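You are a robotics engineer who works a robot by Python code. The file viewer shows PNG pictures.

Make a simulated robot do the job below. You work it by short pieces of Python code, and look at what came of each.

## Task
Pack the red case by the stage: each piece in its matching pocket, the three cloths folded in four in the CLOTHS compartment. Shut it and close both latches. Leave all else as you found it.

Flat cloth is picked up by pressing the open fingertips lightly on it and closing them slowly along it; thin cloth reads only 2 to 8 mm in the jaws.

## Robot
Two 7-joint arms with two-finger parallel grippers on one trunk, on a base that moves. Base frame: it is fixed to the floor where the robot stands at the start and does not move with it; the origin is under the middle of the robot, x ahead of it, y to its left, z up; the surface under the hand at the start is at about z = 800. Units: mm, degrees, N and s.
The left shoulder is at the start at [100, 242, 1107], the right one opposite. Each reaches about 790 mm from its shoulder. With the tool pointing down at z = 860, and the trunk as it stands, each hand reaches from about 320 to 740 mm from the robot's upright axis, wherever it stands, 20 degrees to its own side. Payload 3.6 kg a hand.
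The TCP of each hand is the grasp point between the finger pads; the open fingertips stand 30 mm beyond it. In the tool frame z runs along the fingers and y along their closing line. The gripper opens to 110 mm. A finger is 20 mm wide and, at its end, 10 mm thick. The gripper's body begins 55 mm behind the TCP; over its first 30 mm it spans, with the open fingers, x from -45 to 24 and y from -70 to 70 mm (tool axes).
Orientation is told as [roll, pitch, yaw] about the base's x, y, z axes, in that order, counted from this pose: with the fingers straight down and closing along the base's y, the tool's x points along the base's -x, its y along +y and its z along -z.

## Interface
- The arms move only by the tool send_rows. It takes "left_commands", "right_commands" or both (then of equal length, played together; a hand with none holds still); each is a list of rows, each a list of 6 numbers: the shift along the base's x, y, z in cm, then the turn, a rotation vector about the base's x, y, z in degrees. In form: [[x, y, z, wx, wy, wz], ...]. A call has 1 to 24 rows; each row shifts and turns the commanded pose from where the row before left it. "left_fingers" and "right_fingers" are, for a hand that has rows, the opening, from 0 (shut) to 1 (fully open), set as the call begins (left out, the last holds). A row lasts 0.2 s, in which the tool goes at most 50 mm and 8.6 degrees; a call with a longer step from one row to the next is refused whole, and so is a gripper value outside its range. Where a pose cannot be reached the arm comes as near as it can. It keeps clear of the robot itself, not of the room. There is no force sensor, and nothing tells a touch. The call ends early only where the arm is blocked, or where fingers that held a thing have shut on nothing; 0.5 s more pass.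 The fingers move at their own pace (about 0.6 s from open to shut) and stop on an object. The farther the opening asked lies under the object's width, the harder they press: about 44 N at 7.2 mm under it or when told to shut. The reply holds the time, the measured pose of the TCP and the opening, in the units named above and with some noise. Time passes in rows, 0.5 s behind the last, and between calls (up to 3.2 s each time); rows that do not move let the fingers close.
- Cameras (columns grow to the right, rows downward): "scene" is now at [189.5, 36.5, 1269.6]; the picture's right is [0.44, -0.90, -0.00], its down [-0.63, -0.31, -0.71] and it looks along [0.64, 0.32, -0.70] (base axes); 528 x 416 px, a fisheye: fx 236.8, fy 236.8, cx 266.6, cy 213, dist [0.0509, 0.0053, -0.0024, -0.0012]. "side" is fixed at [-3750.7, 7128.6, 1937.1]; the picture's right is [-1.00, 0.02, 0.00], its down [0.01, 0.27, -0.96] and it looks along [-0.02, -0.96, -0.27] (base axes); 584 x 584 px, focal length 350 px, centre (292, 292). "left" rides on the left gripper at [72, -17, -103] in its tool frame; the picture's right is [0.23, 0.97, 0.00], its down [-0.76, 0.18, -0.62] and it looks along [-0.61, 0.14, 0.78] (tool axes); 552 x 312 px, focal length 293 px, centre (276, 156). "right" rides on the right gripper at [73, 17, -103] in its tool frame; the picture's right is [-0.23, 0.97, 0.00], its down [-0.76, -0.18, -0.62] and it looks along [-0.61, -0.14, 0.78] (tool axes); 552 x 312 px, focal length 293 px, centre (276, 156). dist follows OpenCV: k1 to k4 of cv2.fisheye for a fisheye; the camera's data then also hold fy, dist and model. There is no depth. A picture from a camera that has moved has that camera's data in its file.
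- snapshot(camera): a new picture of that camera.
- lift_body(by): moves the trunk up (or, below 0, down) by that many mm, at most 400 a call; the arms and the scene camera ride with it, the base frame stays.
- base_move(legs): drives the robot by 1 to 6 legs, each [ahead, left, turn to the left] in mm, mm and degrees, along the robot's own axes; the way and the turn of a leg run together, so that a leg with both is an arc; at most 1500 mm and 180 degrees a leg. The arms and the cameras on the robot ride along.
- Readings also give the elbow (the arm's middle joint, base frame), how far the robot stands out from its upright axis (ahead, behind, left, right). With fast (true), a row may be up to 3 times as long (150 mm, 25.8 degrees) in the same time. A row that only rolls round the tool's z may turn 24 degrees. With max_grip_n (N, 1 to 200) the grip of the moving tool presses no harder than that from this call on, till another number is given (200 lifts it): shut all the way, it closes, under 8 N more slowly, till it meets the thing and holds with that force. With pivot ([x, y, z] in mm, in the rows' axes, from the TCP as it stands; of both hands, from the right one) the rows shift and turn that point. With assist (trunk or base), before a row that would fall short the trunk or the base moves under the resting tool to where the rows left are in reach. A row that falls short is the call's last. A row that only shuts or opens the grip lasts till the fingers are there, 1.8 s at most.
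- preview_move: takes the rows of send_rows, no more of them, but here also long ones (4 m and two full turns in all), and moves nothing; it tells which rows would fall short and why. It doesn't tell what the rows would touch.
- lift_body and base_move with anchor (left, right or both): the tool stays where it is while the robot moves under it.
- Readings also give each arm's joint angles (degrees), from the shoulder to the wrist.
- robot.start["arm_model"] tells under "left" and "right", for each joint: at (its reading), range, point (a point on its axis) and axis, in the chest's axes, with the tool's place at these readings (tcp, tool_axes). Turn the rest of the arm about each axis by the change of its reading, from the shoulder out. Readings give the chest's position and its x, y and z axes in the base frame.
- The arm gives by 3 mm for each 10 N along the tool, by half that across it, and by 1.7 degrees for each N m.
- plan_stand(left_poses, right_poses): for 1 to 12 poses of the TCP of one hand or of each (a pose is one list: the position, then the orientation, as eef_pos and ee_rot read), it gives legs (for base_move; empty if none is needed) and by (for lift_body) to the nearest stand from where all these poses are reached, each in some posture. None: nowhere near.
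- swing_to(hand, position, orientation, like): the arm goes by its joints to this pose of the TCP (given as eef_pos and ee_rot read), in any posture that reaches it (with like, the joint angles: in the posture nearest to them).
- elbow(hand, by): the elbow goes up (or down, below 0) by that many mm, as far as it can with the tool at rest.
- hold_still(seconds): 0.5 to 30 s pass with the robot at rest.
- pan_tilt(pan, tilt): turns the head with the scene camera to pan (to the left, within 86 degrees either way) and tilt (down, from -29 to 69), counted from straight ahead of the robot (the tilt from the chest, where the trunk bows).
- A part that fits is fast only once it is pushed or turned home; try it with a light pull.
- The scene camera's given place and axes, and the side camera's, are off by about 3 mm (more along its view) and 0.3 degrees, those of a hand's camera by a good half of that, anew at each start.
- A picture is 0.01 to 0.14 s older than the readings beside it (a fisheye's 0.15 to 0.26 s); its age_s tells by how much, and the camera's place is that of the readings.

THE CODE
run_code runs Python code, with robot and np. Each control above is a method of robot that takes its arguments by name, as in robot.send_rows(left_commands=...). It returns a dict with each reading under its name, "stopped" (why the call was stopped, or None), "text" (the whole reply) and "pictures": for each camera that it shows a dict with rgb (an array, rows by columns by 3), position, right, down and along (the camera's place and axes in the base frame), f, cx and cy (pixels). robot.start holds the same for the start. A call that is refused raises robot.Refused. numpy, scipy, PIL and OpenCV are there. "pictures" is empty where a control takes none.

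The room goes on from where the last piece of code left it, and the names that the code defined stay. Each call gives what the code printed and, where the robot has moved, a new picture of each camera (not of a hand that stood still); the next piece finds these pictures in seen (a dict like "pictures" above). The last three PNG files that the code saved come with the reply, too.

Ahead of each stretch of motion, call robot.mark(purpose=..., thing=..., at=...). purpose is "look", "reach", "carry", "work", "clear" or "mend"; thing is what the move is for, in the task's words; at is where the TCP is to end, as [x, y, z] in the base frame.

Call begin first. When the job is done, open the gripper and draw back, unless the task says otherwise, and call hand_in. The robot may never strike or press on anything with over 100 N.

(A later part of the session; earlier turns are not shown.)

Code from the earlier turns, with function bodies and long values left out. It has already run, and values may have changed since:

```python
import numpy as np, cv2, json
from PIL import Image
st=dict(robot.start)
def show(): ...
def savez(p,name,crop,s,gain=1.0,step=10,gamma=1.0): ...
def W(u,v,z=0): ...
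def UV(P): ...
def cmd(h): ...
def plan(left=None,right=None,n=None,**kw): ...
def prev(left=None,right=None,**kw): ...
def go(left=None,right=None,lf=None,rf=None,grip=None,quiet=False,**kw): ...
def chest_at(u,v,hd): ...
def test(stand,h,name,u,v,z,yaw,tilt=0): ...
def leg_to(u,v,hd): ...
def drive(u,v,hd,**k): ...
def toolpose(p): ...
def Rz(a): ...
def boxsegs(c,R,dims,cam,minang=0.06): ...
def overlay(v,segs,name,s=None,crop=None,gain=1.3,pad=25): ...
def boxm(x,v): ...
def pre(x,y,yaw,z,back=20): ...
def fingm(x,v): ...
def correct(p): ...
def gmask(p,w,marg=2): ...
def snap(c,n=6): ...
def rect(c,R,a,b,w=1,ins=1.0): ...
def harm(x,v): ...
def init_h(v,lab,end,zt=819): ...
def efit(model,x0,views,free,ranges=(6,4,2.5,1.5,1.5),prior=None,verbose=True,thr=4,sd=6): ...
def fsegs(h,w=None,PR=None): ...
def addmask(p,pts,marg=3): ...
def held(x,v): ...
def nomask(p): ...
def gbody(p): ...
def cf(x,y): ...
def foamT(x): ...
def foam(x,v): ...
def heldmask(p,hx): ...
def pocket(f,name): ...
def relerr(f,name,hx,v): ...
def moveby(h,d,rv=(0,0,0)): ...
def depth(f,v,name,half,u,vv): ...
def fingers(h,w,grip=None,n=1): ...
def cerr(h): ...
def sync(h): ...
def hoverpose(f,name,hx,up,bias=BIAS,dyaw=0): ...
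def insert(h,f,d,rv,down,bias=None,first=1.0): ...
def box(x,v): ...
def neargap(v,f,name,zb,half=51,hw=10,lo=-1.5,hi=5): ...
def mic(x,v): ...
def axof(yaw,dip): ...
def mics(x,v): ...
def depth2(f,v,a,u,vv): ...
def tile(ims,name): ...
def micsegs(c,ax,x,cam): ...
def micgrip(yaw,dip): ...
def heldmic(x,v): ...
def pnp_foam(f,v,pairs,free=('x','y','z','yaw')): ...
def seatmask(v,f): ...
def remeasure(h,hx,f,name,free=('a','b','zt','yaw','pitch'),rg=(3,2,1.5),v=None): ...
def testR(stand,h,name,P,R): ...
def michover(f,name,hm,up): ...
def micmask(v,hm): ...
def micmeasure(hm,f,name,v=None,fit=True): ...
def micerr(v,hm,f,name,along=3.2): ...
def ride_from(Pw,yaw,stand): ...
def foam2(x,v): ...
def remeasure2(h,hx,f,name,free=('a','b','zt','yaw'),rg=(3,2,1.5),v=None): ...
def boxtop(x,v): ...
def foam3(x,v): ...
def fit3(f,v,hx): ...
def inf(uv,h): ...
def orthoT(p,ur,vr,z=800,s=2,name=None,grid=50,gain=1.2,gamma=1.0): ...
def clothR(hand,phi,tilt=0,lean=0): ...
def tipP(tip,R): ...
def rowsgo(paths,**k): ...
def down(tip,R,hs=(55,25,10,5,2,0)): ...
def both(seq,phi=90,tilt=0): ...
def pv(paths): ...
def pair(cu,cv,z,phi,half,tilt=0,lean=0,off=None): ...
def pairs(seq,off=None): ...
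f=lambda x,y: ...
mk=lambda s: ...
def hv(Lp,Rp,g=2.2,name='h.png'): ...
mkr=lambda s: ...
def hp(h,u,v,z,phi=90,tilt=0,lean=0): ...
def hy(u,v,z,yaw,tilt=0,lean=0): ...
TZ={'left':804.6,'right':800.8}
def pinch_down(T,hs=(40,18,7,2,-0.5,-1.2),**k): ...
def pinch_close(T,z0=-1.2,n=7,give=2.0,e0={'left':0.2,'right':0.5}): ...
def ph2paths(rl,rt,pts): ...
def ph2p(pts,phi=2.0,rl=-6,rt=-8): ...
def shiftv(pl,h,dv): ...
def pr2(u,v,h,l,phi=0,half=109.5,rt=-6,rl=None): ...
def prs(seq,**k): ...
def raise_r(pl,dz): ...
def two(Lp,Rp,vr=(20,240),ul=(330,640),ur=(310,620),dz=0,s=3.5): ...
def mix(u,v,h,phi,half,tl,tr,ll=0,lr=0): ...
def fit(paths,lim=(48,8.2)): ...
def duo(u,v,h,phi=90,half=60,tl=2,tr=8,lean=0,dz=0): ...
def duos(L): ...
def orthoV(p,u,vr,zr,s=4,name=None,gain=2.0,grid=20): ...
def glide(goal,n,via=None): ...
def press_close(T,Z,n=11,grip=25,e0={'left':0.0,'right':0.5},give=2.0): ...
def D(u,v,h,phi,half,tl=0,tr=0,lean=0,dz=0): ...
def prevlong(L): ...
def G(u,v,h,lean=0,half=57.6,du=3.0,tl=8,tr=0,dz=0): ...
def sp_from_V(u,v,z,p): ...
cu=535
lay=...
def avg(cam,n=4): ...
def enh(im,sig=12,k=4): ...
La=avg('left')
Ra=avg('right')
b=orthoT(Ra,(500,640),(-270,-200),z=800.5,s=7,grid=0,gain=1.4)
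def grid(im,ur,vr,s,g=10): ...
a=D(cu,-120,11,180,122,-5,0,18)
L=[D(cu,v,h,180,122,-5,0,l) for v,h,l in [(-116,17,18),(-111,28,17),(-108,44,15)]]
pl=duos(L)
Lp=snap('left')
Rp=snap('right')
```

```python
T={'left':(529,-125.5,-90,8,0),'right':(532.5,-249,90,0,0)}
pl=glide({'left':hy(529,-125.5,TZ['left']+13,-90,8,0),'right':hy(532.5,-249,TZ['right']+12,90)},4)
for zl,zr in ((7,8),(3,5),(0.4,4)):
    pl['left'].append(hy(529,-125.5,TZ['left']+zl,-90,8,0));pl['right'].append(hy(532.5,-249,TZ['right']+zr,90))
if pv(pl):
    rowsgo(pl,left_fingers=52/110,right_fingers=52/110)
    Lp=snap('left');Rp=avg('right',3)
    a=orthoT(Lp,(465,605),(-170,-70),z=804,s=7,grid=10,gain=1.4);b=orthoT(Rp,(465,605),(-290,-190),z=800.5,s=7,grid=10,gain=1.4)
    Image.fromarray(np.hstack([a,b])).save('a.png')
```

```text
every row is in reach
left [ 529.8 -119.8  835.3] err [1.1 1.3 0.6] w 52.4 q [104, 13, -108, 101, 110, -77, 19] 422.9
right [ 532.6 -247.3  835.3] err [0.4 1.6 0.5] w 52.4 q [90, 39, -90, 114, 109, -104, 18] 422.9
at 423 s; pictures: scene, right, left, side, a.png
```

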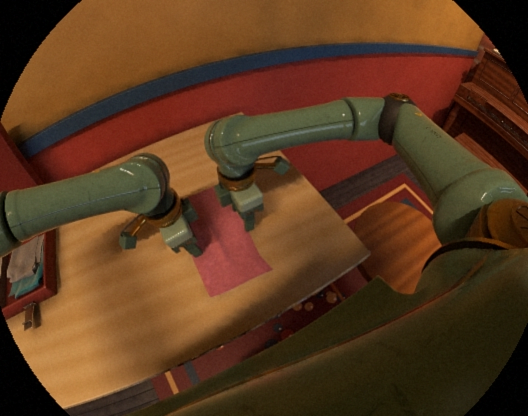

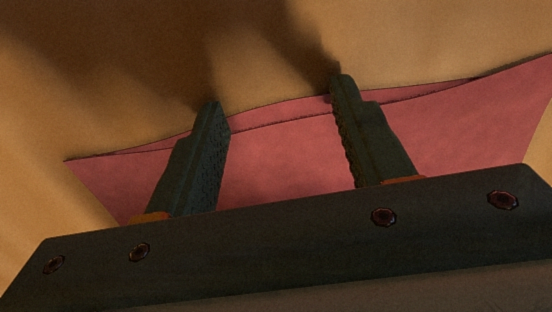

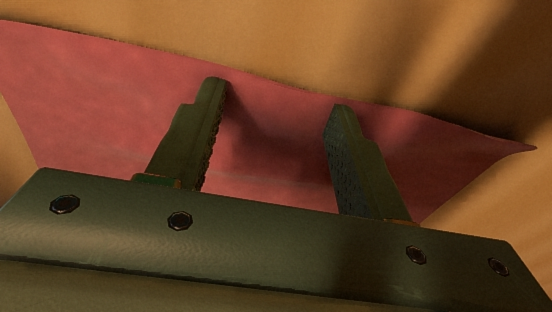

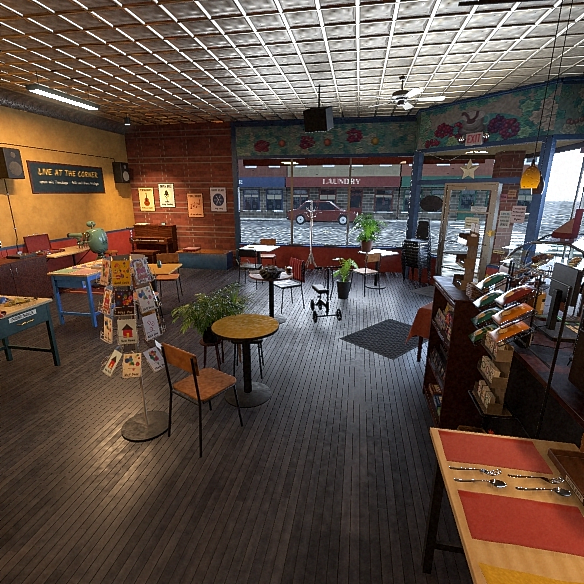

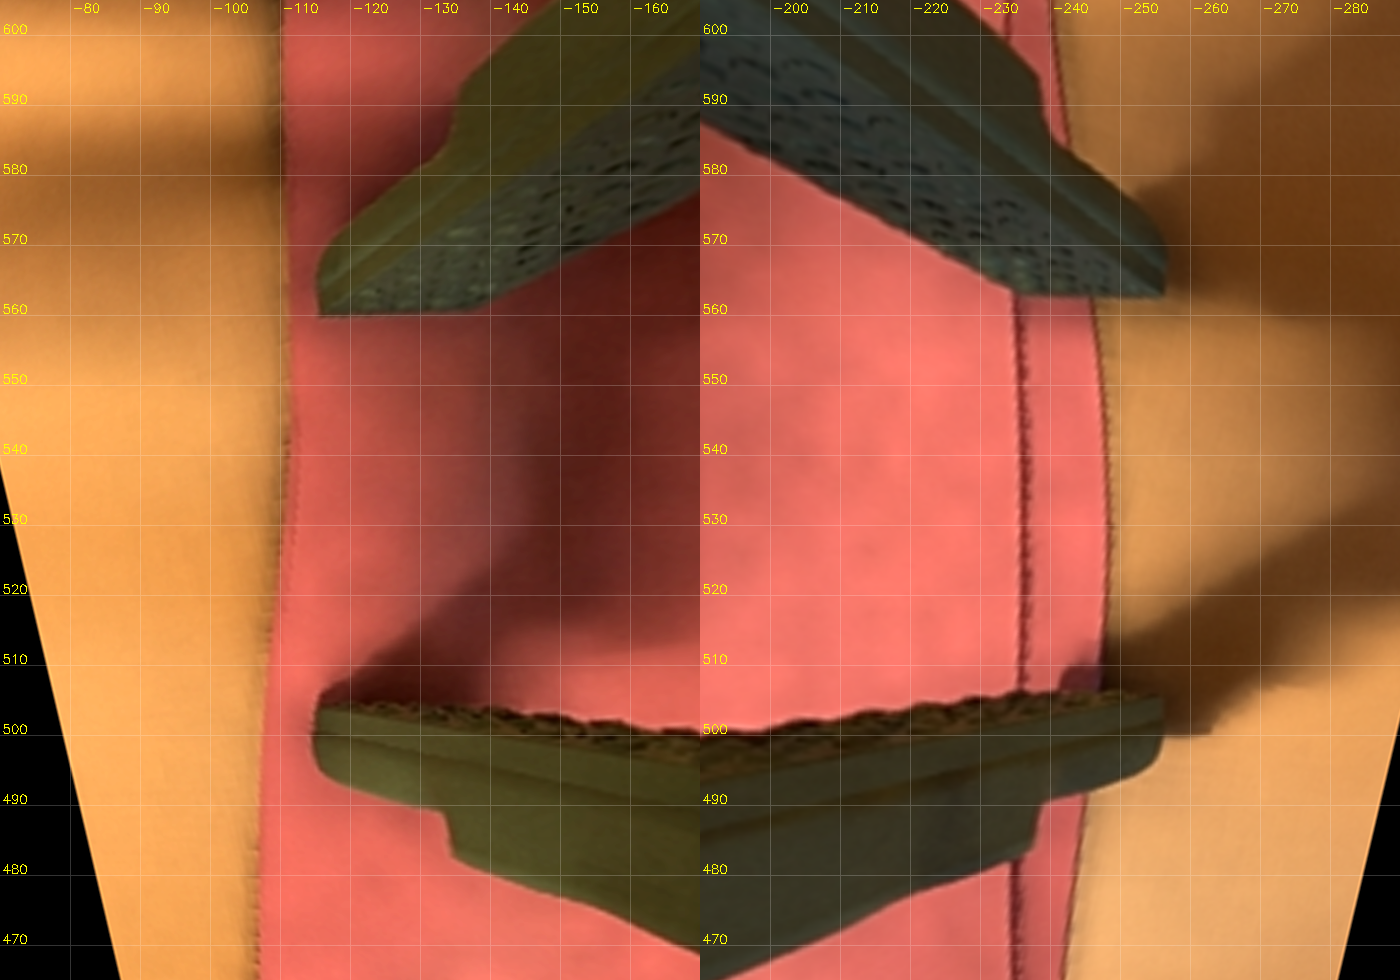

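```python
T={'left':(529,-125.5,-90,8,0),'right':(532.5,-250.2,90,0,0)}
rowsgo({'left':[hy(529,-125.5,TZ['left']+z,-90,8,0) for z in (0,-0.4,-0.7)],'right':[hy(532.5,-250.2,TZ['right']+z,90) for z in (2,-0.5,-2.2)]})
Lp=snap('left');Rp=avg('right',3)
a=orthoT(Lp,(465,605),(-170,-70),z=804,s=7,grid=10,gain=1.4);b=orthoT(Rp,(465,605),(-290,-190),z=800.5,s=7,grid=10,gain=1.4)
Image.fromarray(np.hstack([a,b])).save('a.png')
```

```text
left [ 529.9 -119.6  835.1] err [1.2 1.5 1.5] w 52.4 q [104, 13, -107, 100, 110, -77, 19] 423.9
right [ 532.4 -248.3  830.2] err [0.3 1.9 1.6] w 52.4 q [89, 39, -90, 114, 108, -104, 18] 423.9
at 424 s; pictures: scene, right, side, a.png
```

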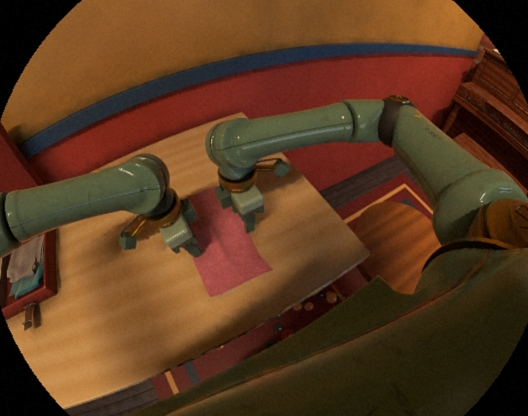

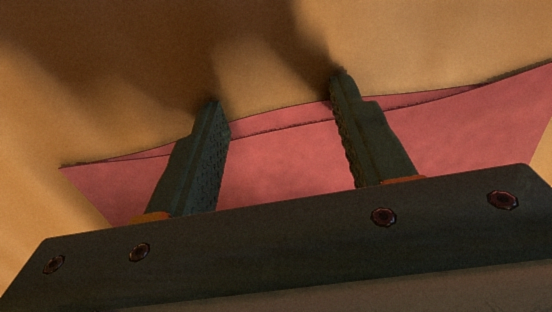

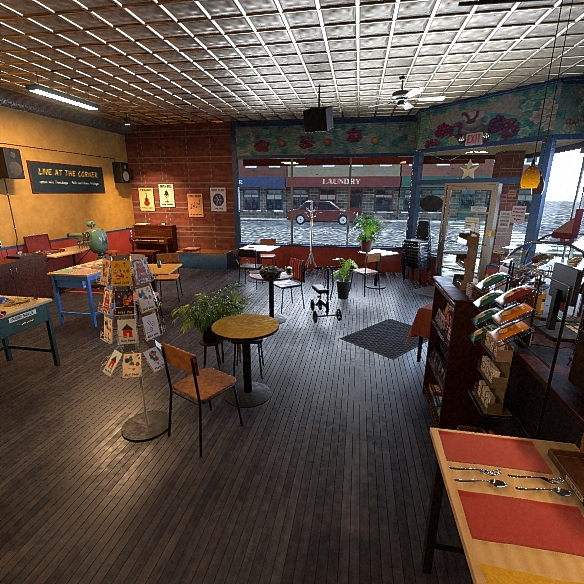

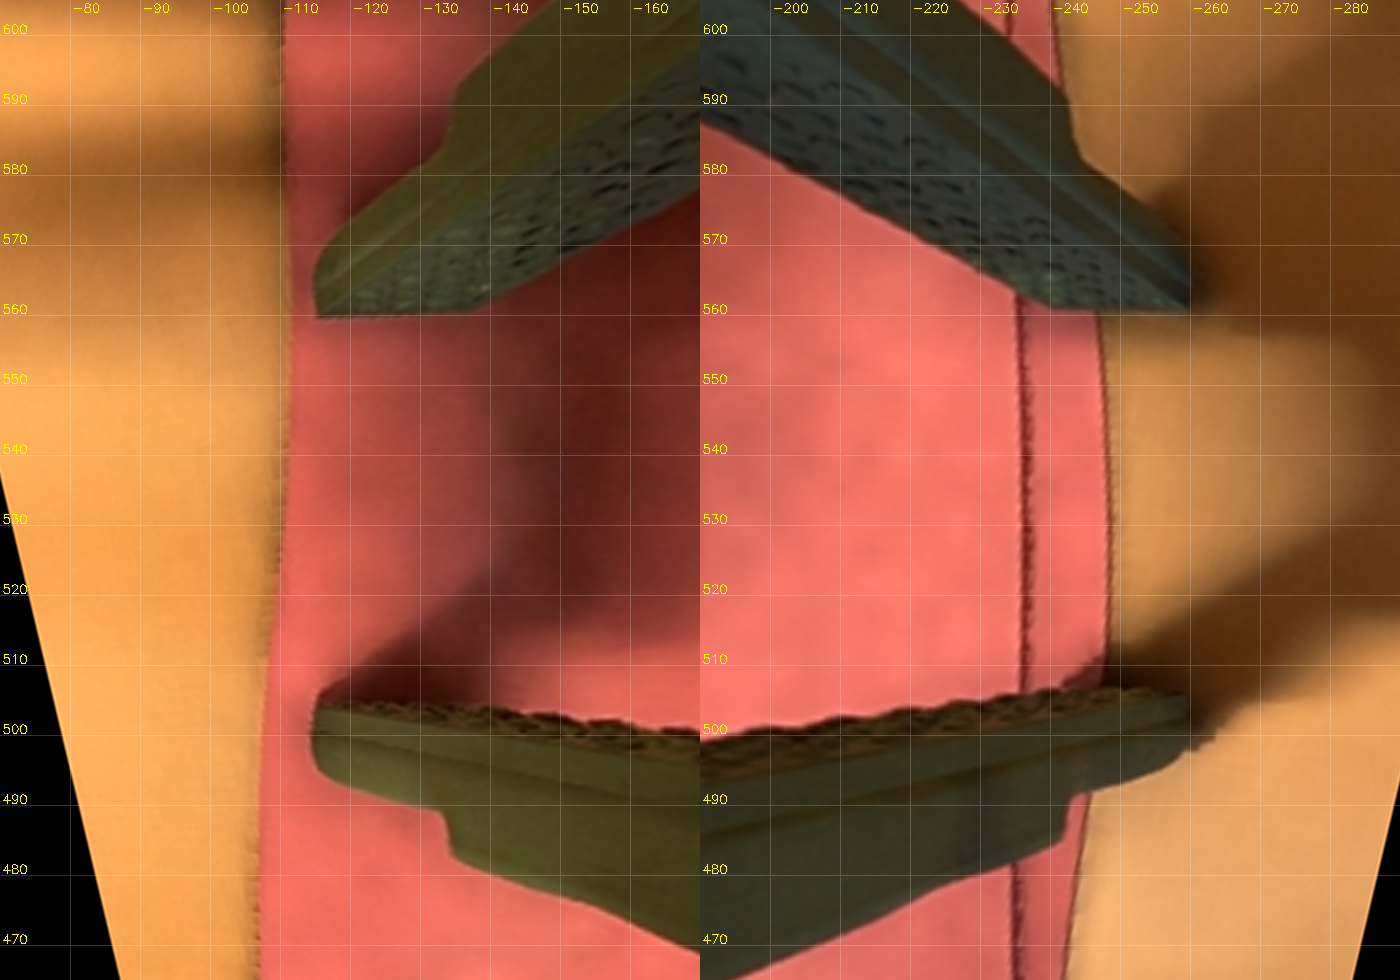

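```python
robot.mark(purpose='work',thing='pink cloth (second fold)',at=W(531,-187,832).tolist())
Z={'left':TZ['left']-1.1,'right':TZ['right']-3.0}
rowsgo({h:[hy(t[0],t[1],Z[h],*t[2:])]*13 for h,t in T.items()},left_fingers=0,right_fingers=0,max_grip_n=7.5)
Lp=snap('left');Rp=snap('right');hv(Lp,Rp,name='h0.png')
Z={'left':TZ['left']+1.4,'right':TZ['right']-0.6}
rowsgo({h:[hy(t[0],t[1],Z[h],*t[2:])]*4 for h,t in T.items()},left_fingers=0,right_fingers=0,max_grip_n=35)
Lp=snap('left');Rp=snap('right');hv(Lp,Rp)
```

```text
left [ 529.3 -119.9  835. ] err [0.6 1.3 1.8] w 4.4 q [104, 13, -107, 101, 110, -76, 19] 429.8
right [ 532.4 -248.1  830.2] err [0.4 2.1 2.4] w 2.2 q [89, 39, -90, 114, 108, -104, 18] 429.8
left [ 530.1 -119.5  835.8] err [1.4 1.6 0.1] w 3.2 q [104, 13, -107, 101, 110, -77, 19] 430.9
right [ 532.9 -248.3  830.7] err [0.8 1.8 0.5] w 1.9 q [89, 39, -90, 113, 109, -104, 18] 430.9
at 431 s; pictures: scene, right, left, side, h0.png, h.png
```

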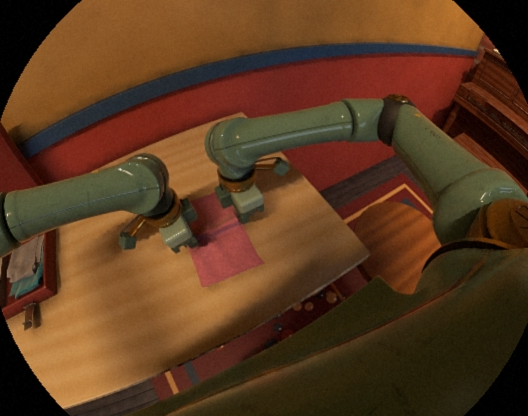

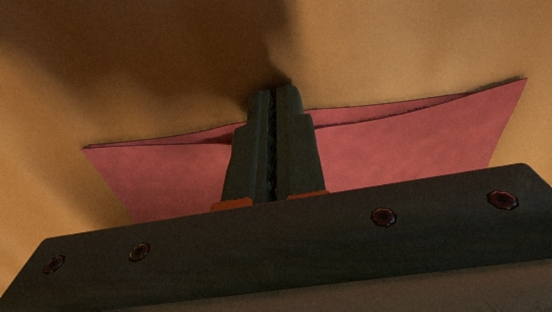

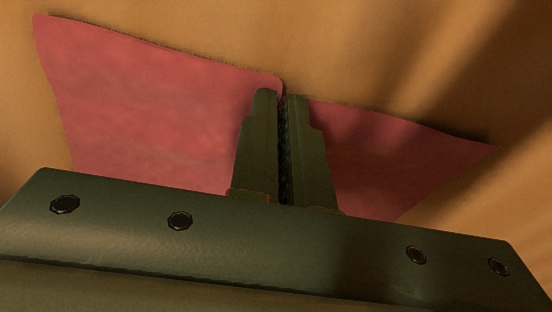

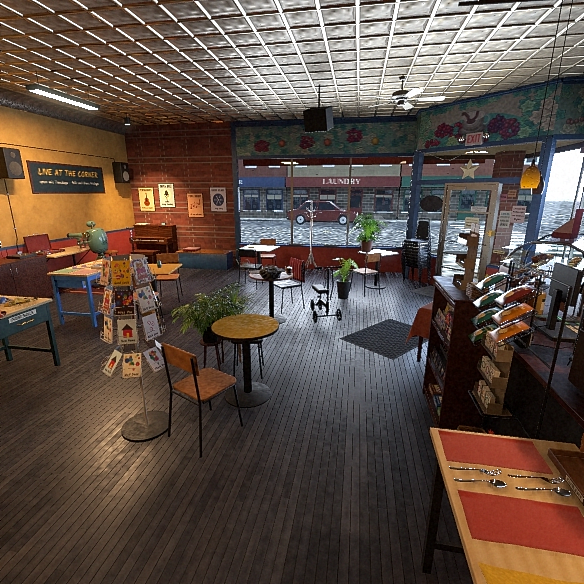

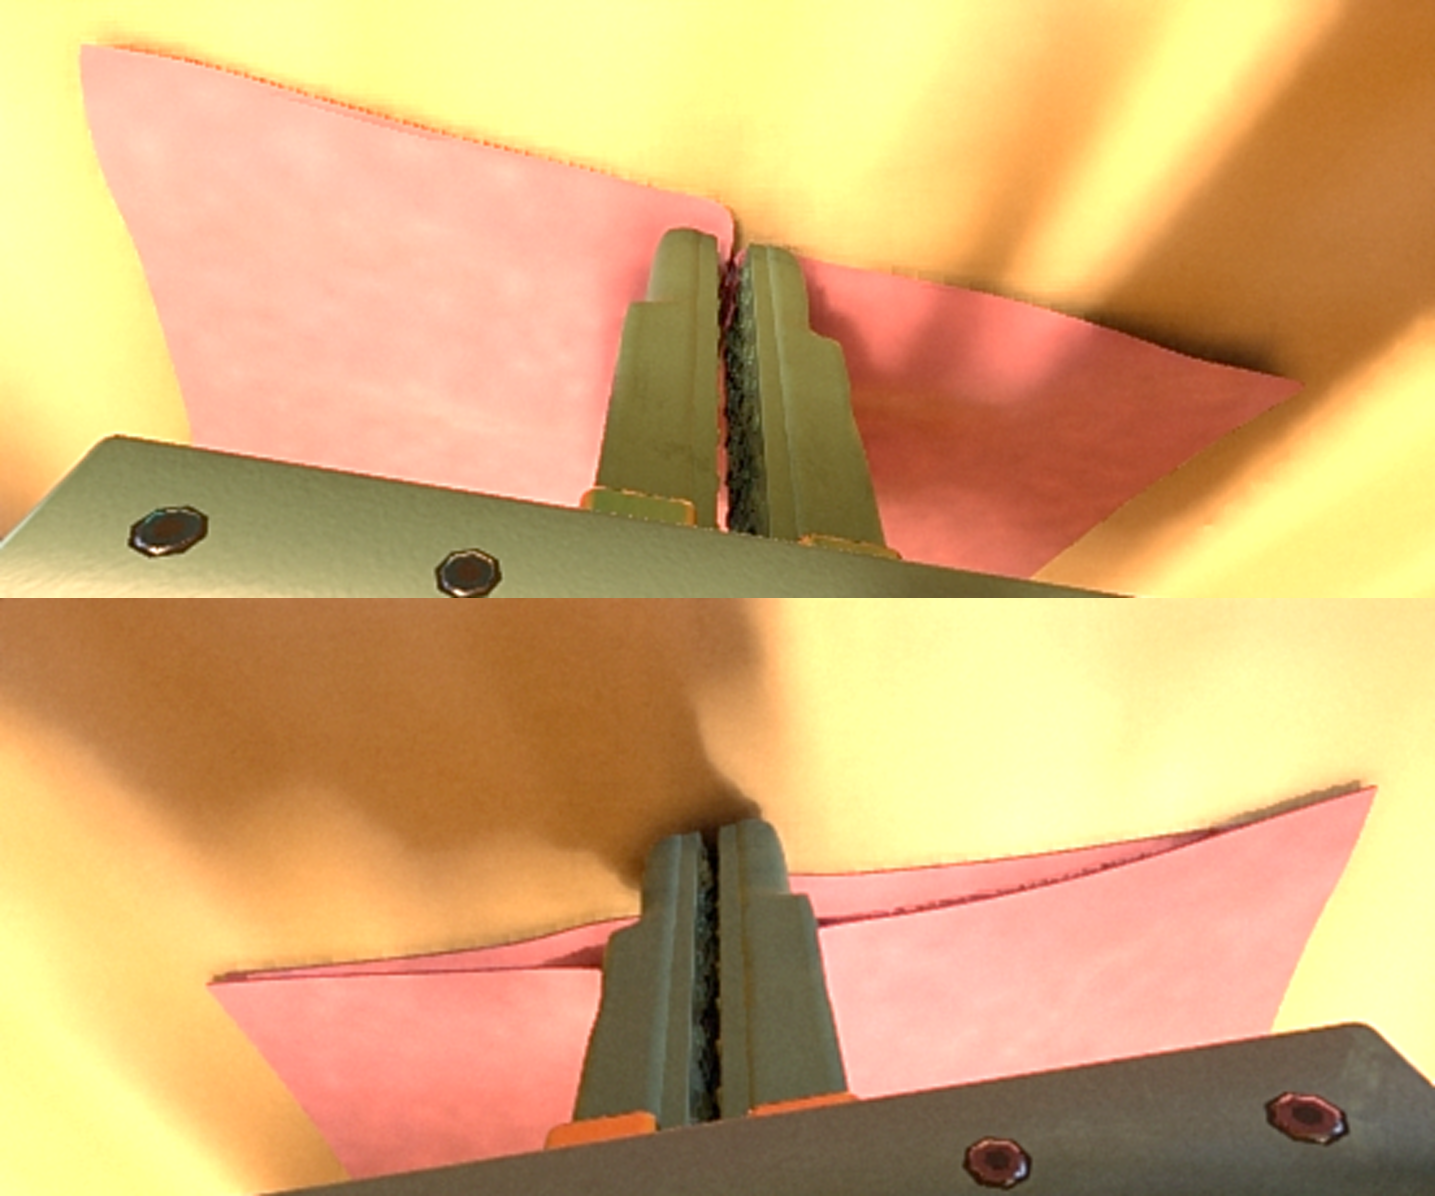

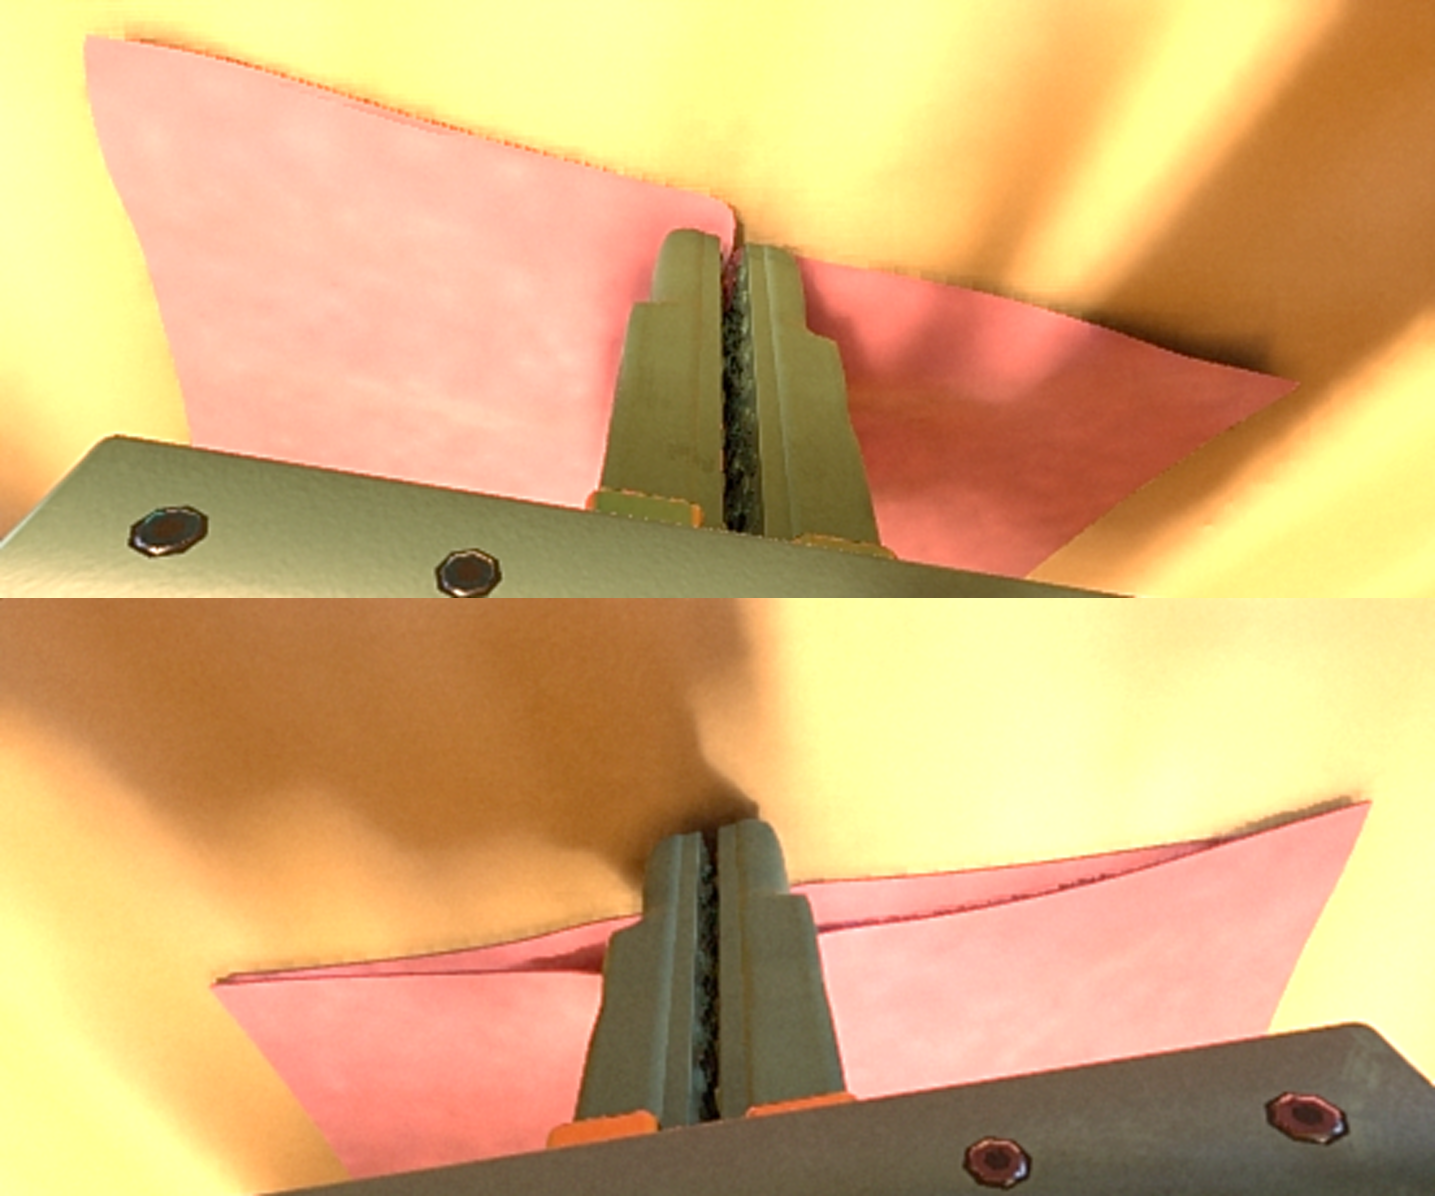

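```python
robot.mark(purpose='carry',thing='pink cloth',at=W(525,-170,1027).tolist())
hs=[4,11,22,36,52,68,85,102,118,134,150,165,178,188,194]
L=[G(530.7-8*max(0,(h-120)/74),-187.8+20*max(0,(h-120)/74),h,half=62.3-1.3*min(1,h/20),du=1.75,dz=-2*(1-h/194)) for h in hs]
pl=duos(L)
if pv(pl): rowsgo(pl)
```

```text
every row is in reach
left [ 522.4 -100.8 1028.1] err [ 1.8  1.5 -0.2] w 3.2 q [126, 18, -97, 104, 140, -93, 20] 434.4
right [ 524.9 -227.2 1025.9] err [0.7 1.4 1.1] w 1.9 q [119, 35, -89, 113, 145, -116, 27] 434.4
at 434 s; pictures: scene, right, left, side
```

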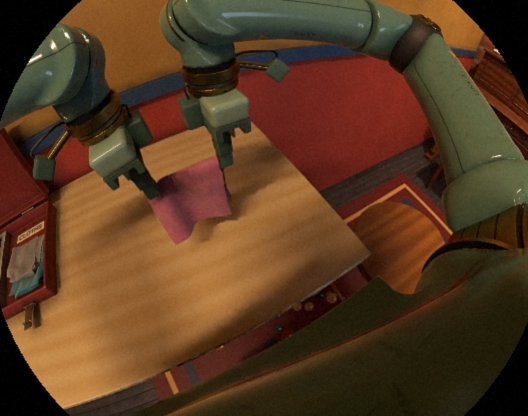

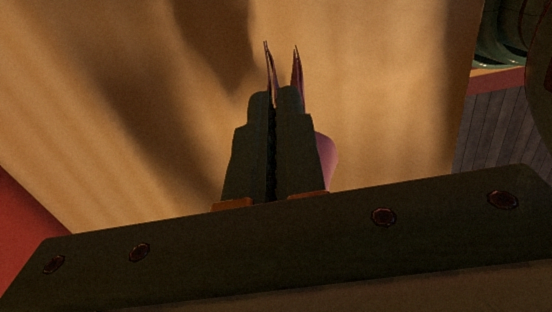

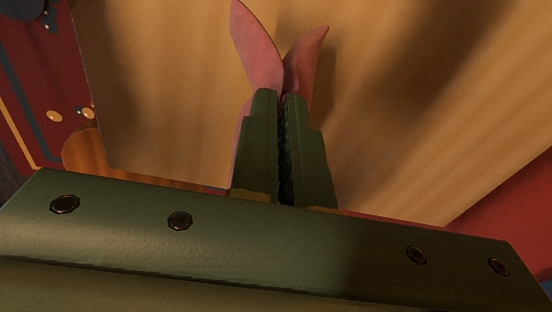

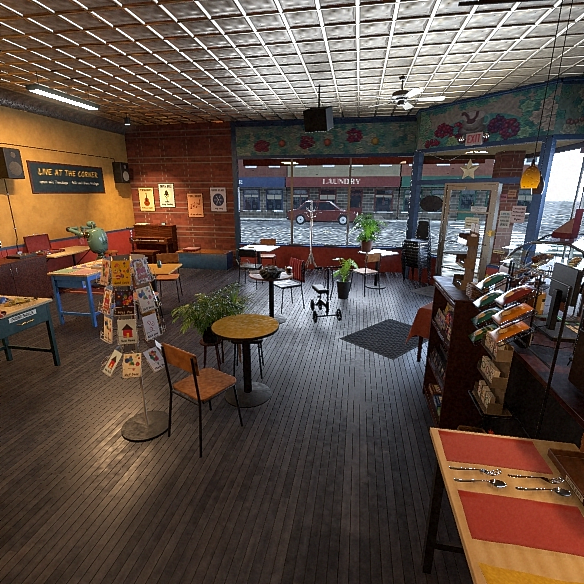

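```python
Lp=snap('left');Rp=snap('right');Sp=snap('scene')
hv(Lp,Rp)
orthoV(Sp,515,(-290,-50),(830,1050),name='s.png',gain=1.6)
```

```text
at 435 s; pictures: h.png, s.png
```

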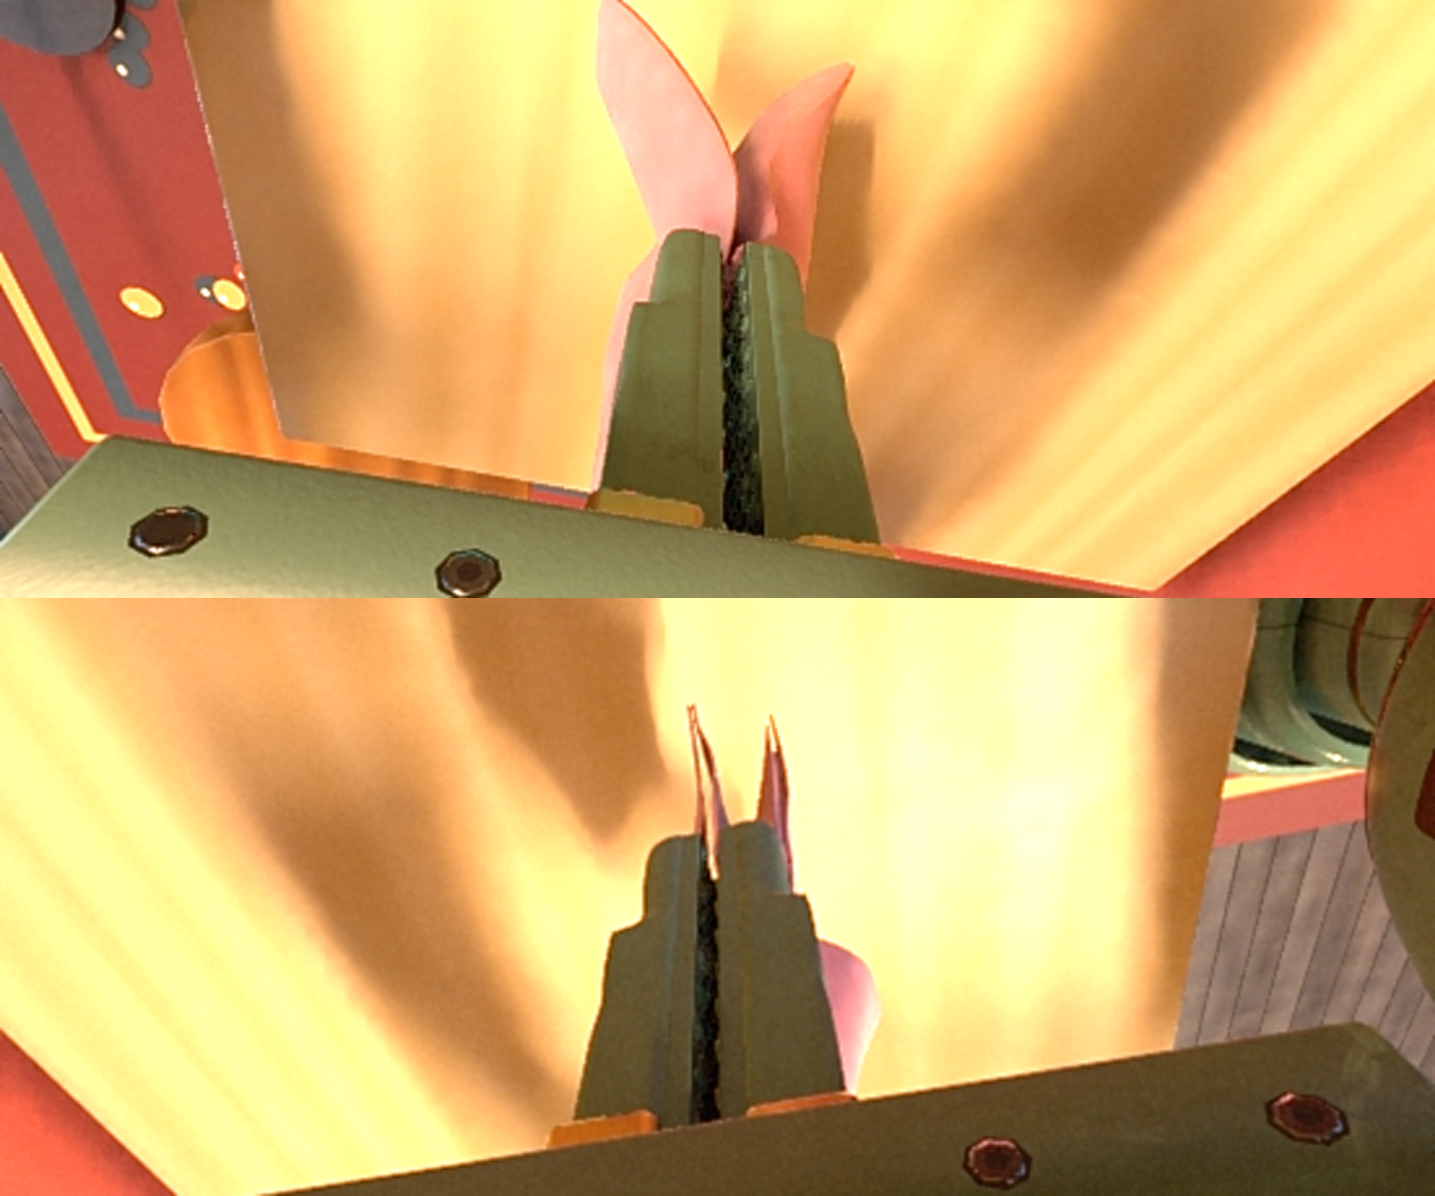

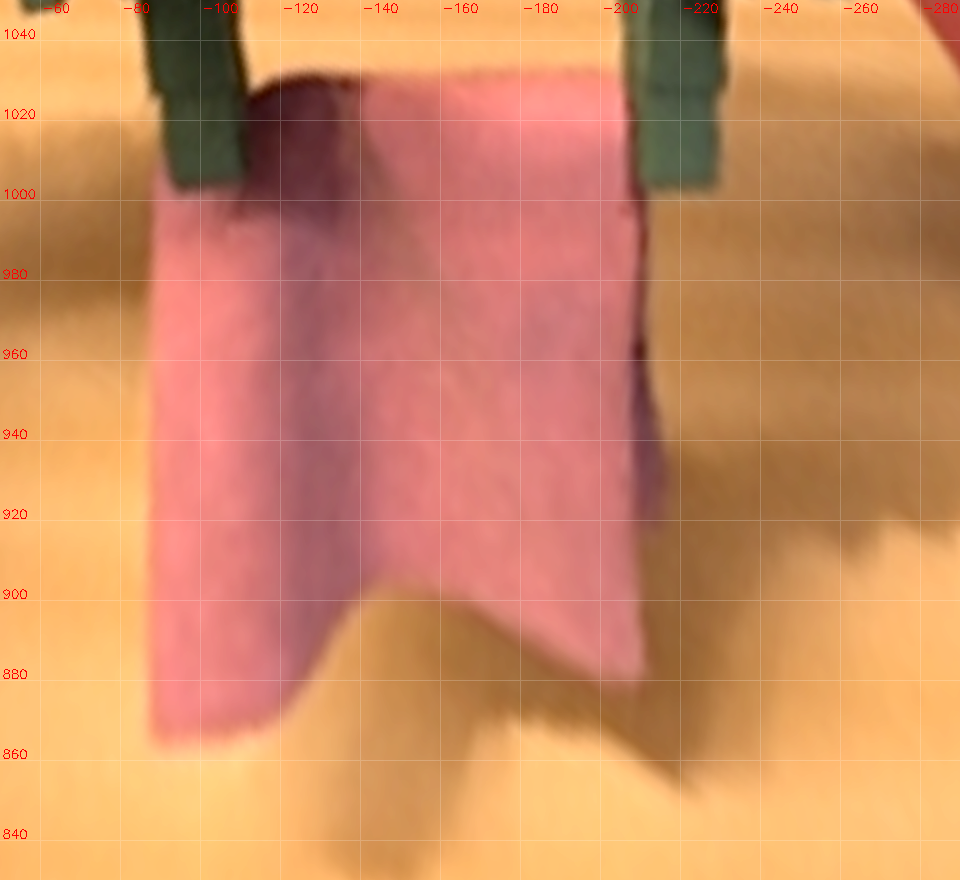

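```python
robot.mark(purpose='carry',thing='pink cloth',at=W(586,300,1027).tolist())
drive(139,362,0)
print(UV(st['left_eef_pos']),UV(st['right_eef_pos']),st['left_grip_width'],st['right_grip_width'])
Lp=snap('left');Rp=snap('right');Sp=snap('scene')
two(Lp,Rp,vr=(240,460),ul=(570,870),ur=(570,870),dz=12)
```

```text
leg [6.200e+01 4.697e+02 1.000e-01] now u,v,hd [138. 361.] 0.1
[ 583.70729289  370.38121743 1027.8       ] [ 587.18130586  243.87200341 1025.8       ] 3.2 1.9
at 439 s; pictures: scene, right, left, side, a.png
```

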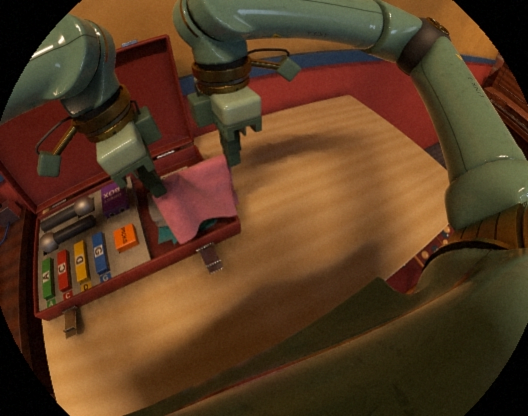

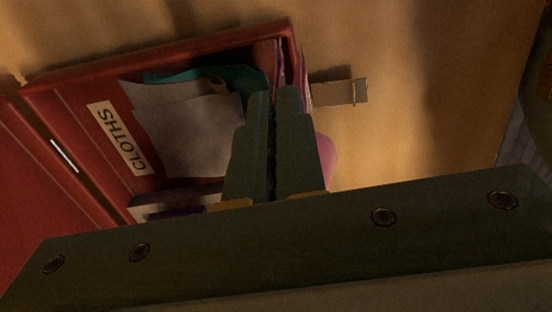

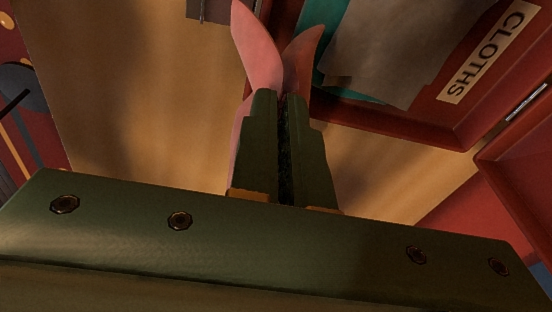

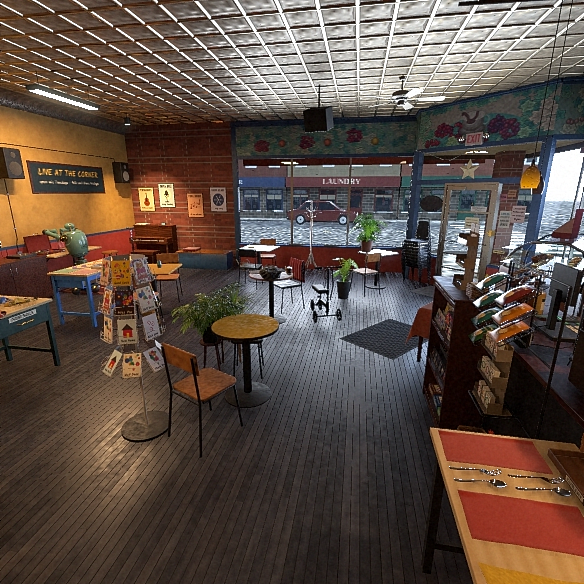

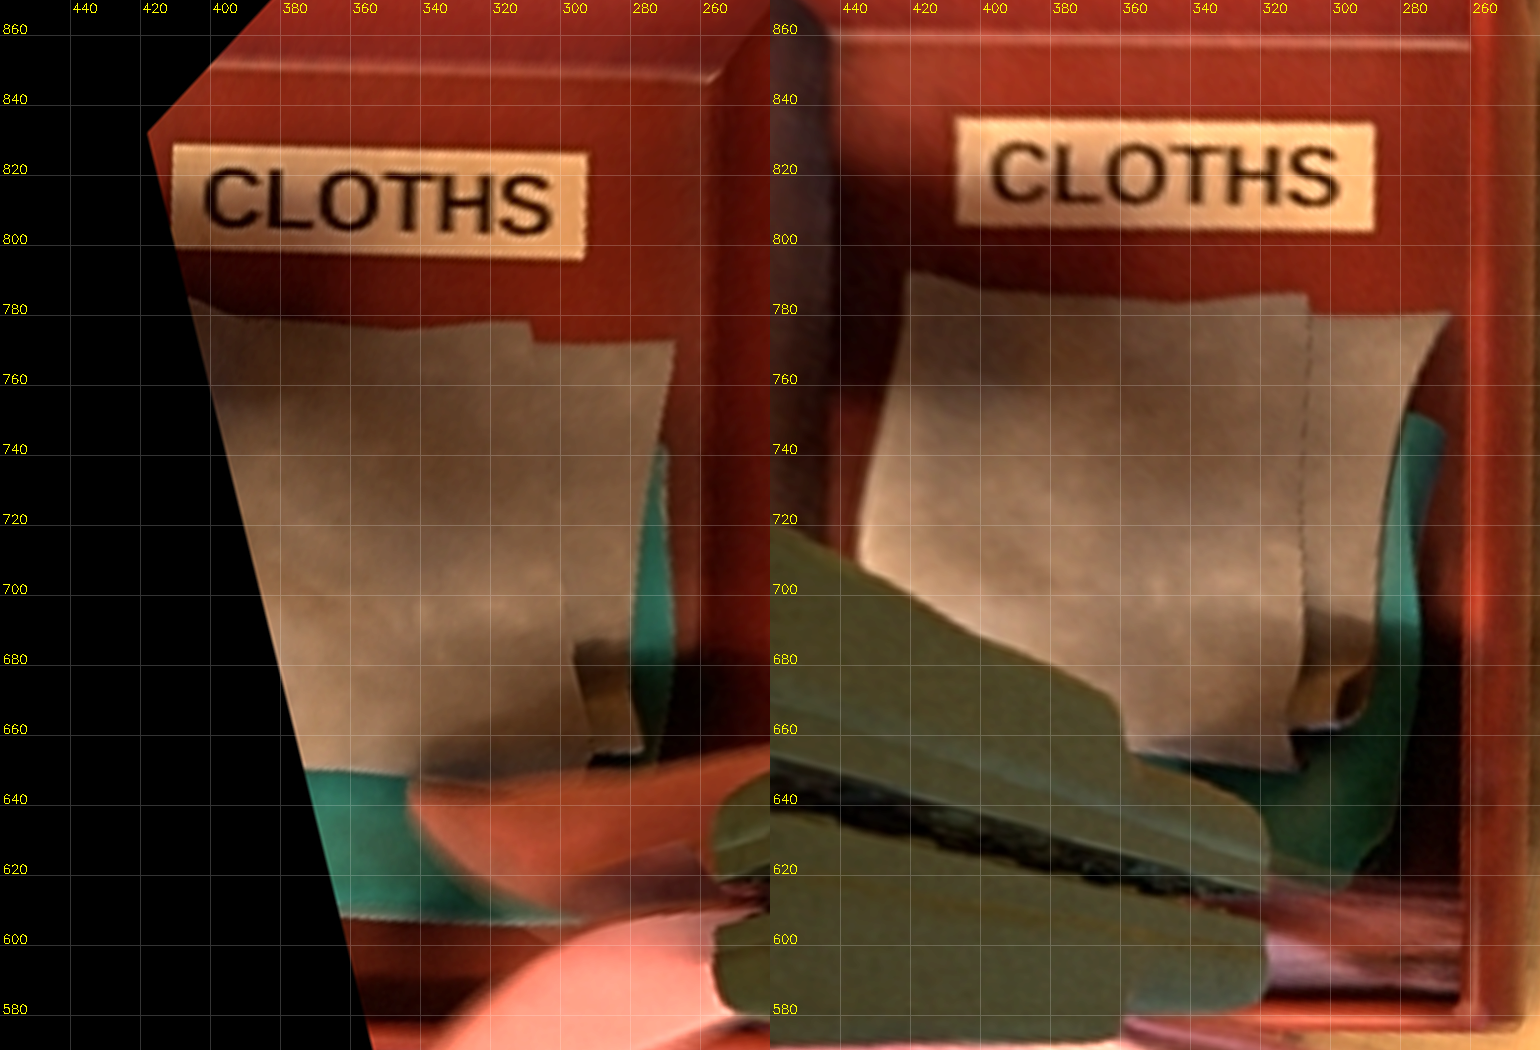

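```python
robot.mark(purpose='carry',thing='pink cloth',at=W(690,345,875).tolist())
cv=345
def P3(u,v,h,l,dz=0,half=61): return G(u,v,h,l,half=half,du=1.75,dz=dz)
seq=[(590,307,194,0),(602,310,194,-1),(621,315,192,-3),(646,321,189,-6),(675,328,184,-9),(706,335,178,-12),(737,341,171,-15),(765,344,163,-18),(789,cv,155,-20),(807,cv,148,-22),(820,cv,142,-23),(830,cv,135,-24),(837,cv,128,-24),(840,cv,123,-24)]
pl=duos([P3(*s) for s in seq])
if pv(pl): rowsgo(pl)
```

```text
every row is in reach
left [826.5 408.9 954.5] err [ 0.1 -1.3 -0.2] w 3.2 q [108, 11, -94, 66, 103, -81, -11] 442.8
right [829.2 282.9 951.2] err [-0.5 -1.  -0. ] w 1.9 q [100, 17, -81, 70, 95, -98, -7] 442.8
at 443 s; pictures: scene, right, left, side
```

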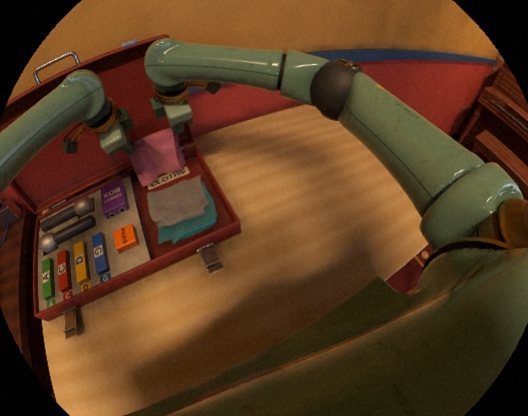

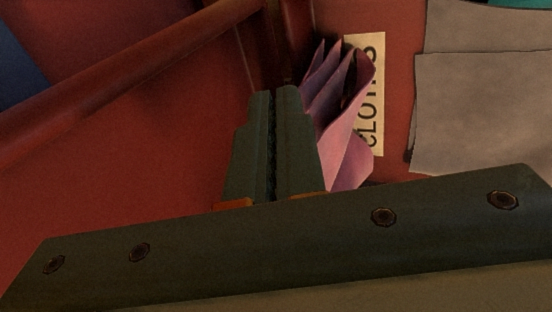

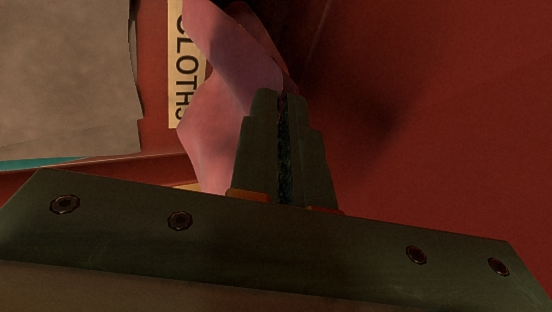

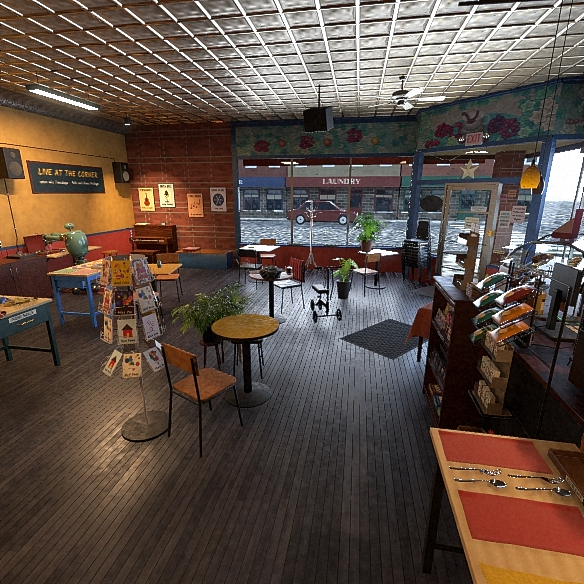

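```python
Lp=snap('left');Rp=snap('right');Sp=snap('scene')
hv(Lp,Rp)
savez(Sp,'s.png',(90,110,270,290),6,gain=2.4,gamma=0.8)
```

```text
at 444 s; pictures: h.png, s.png
```

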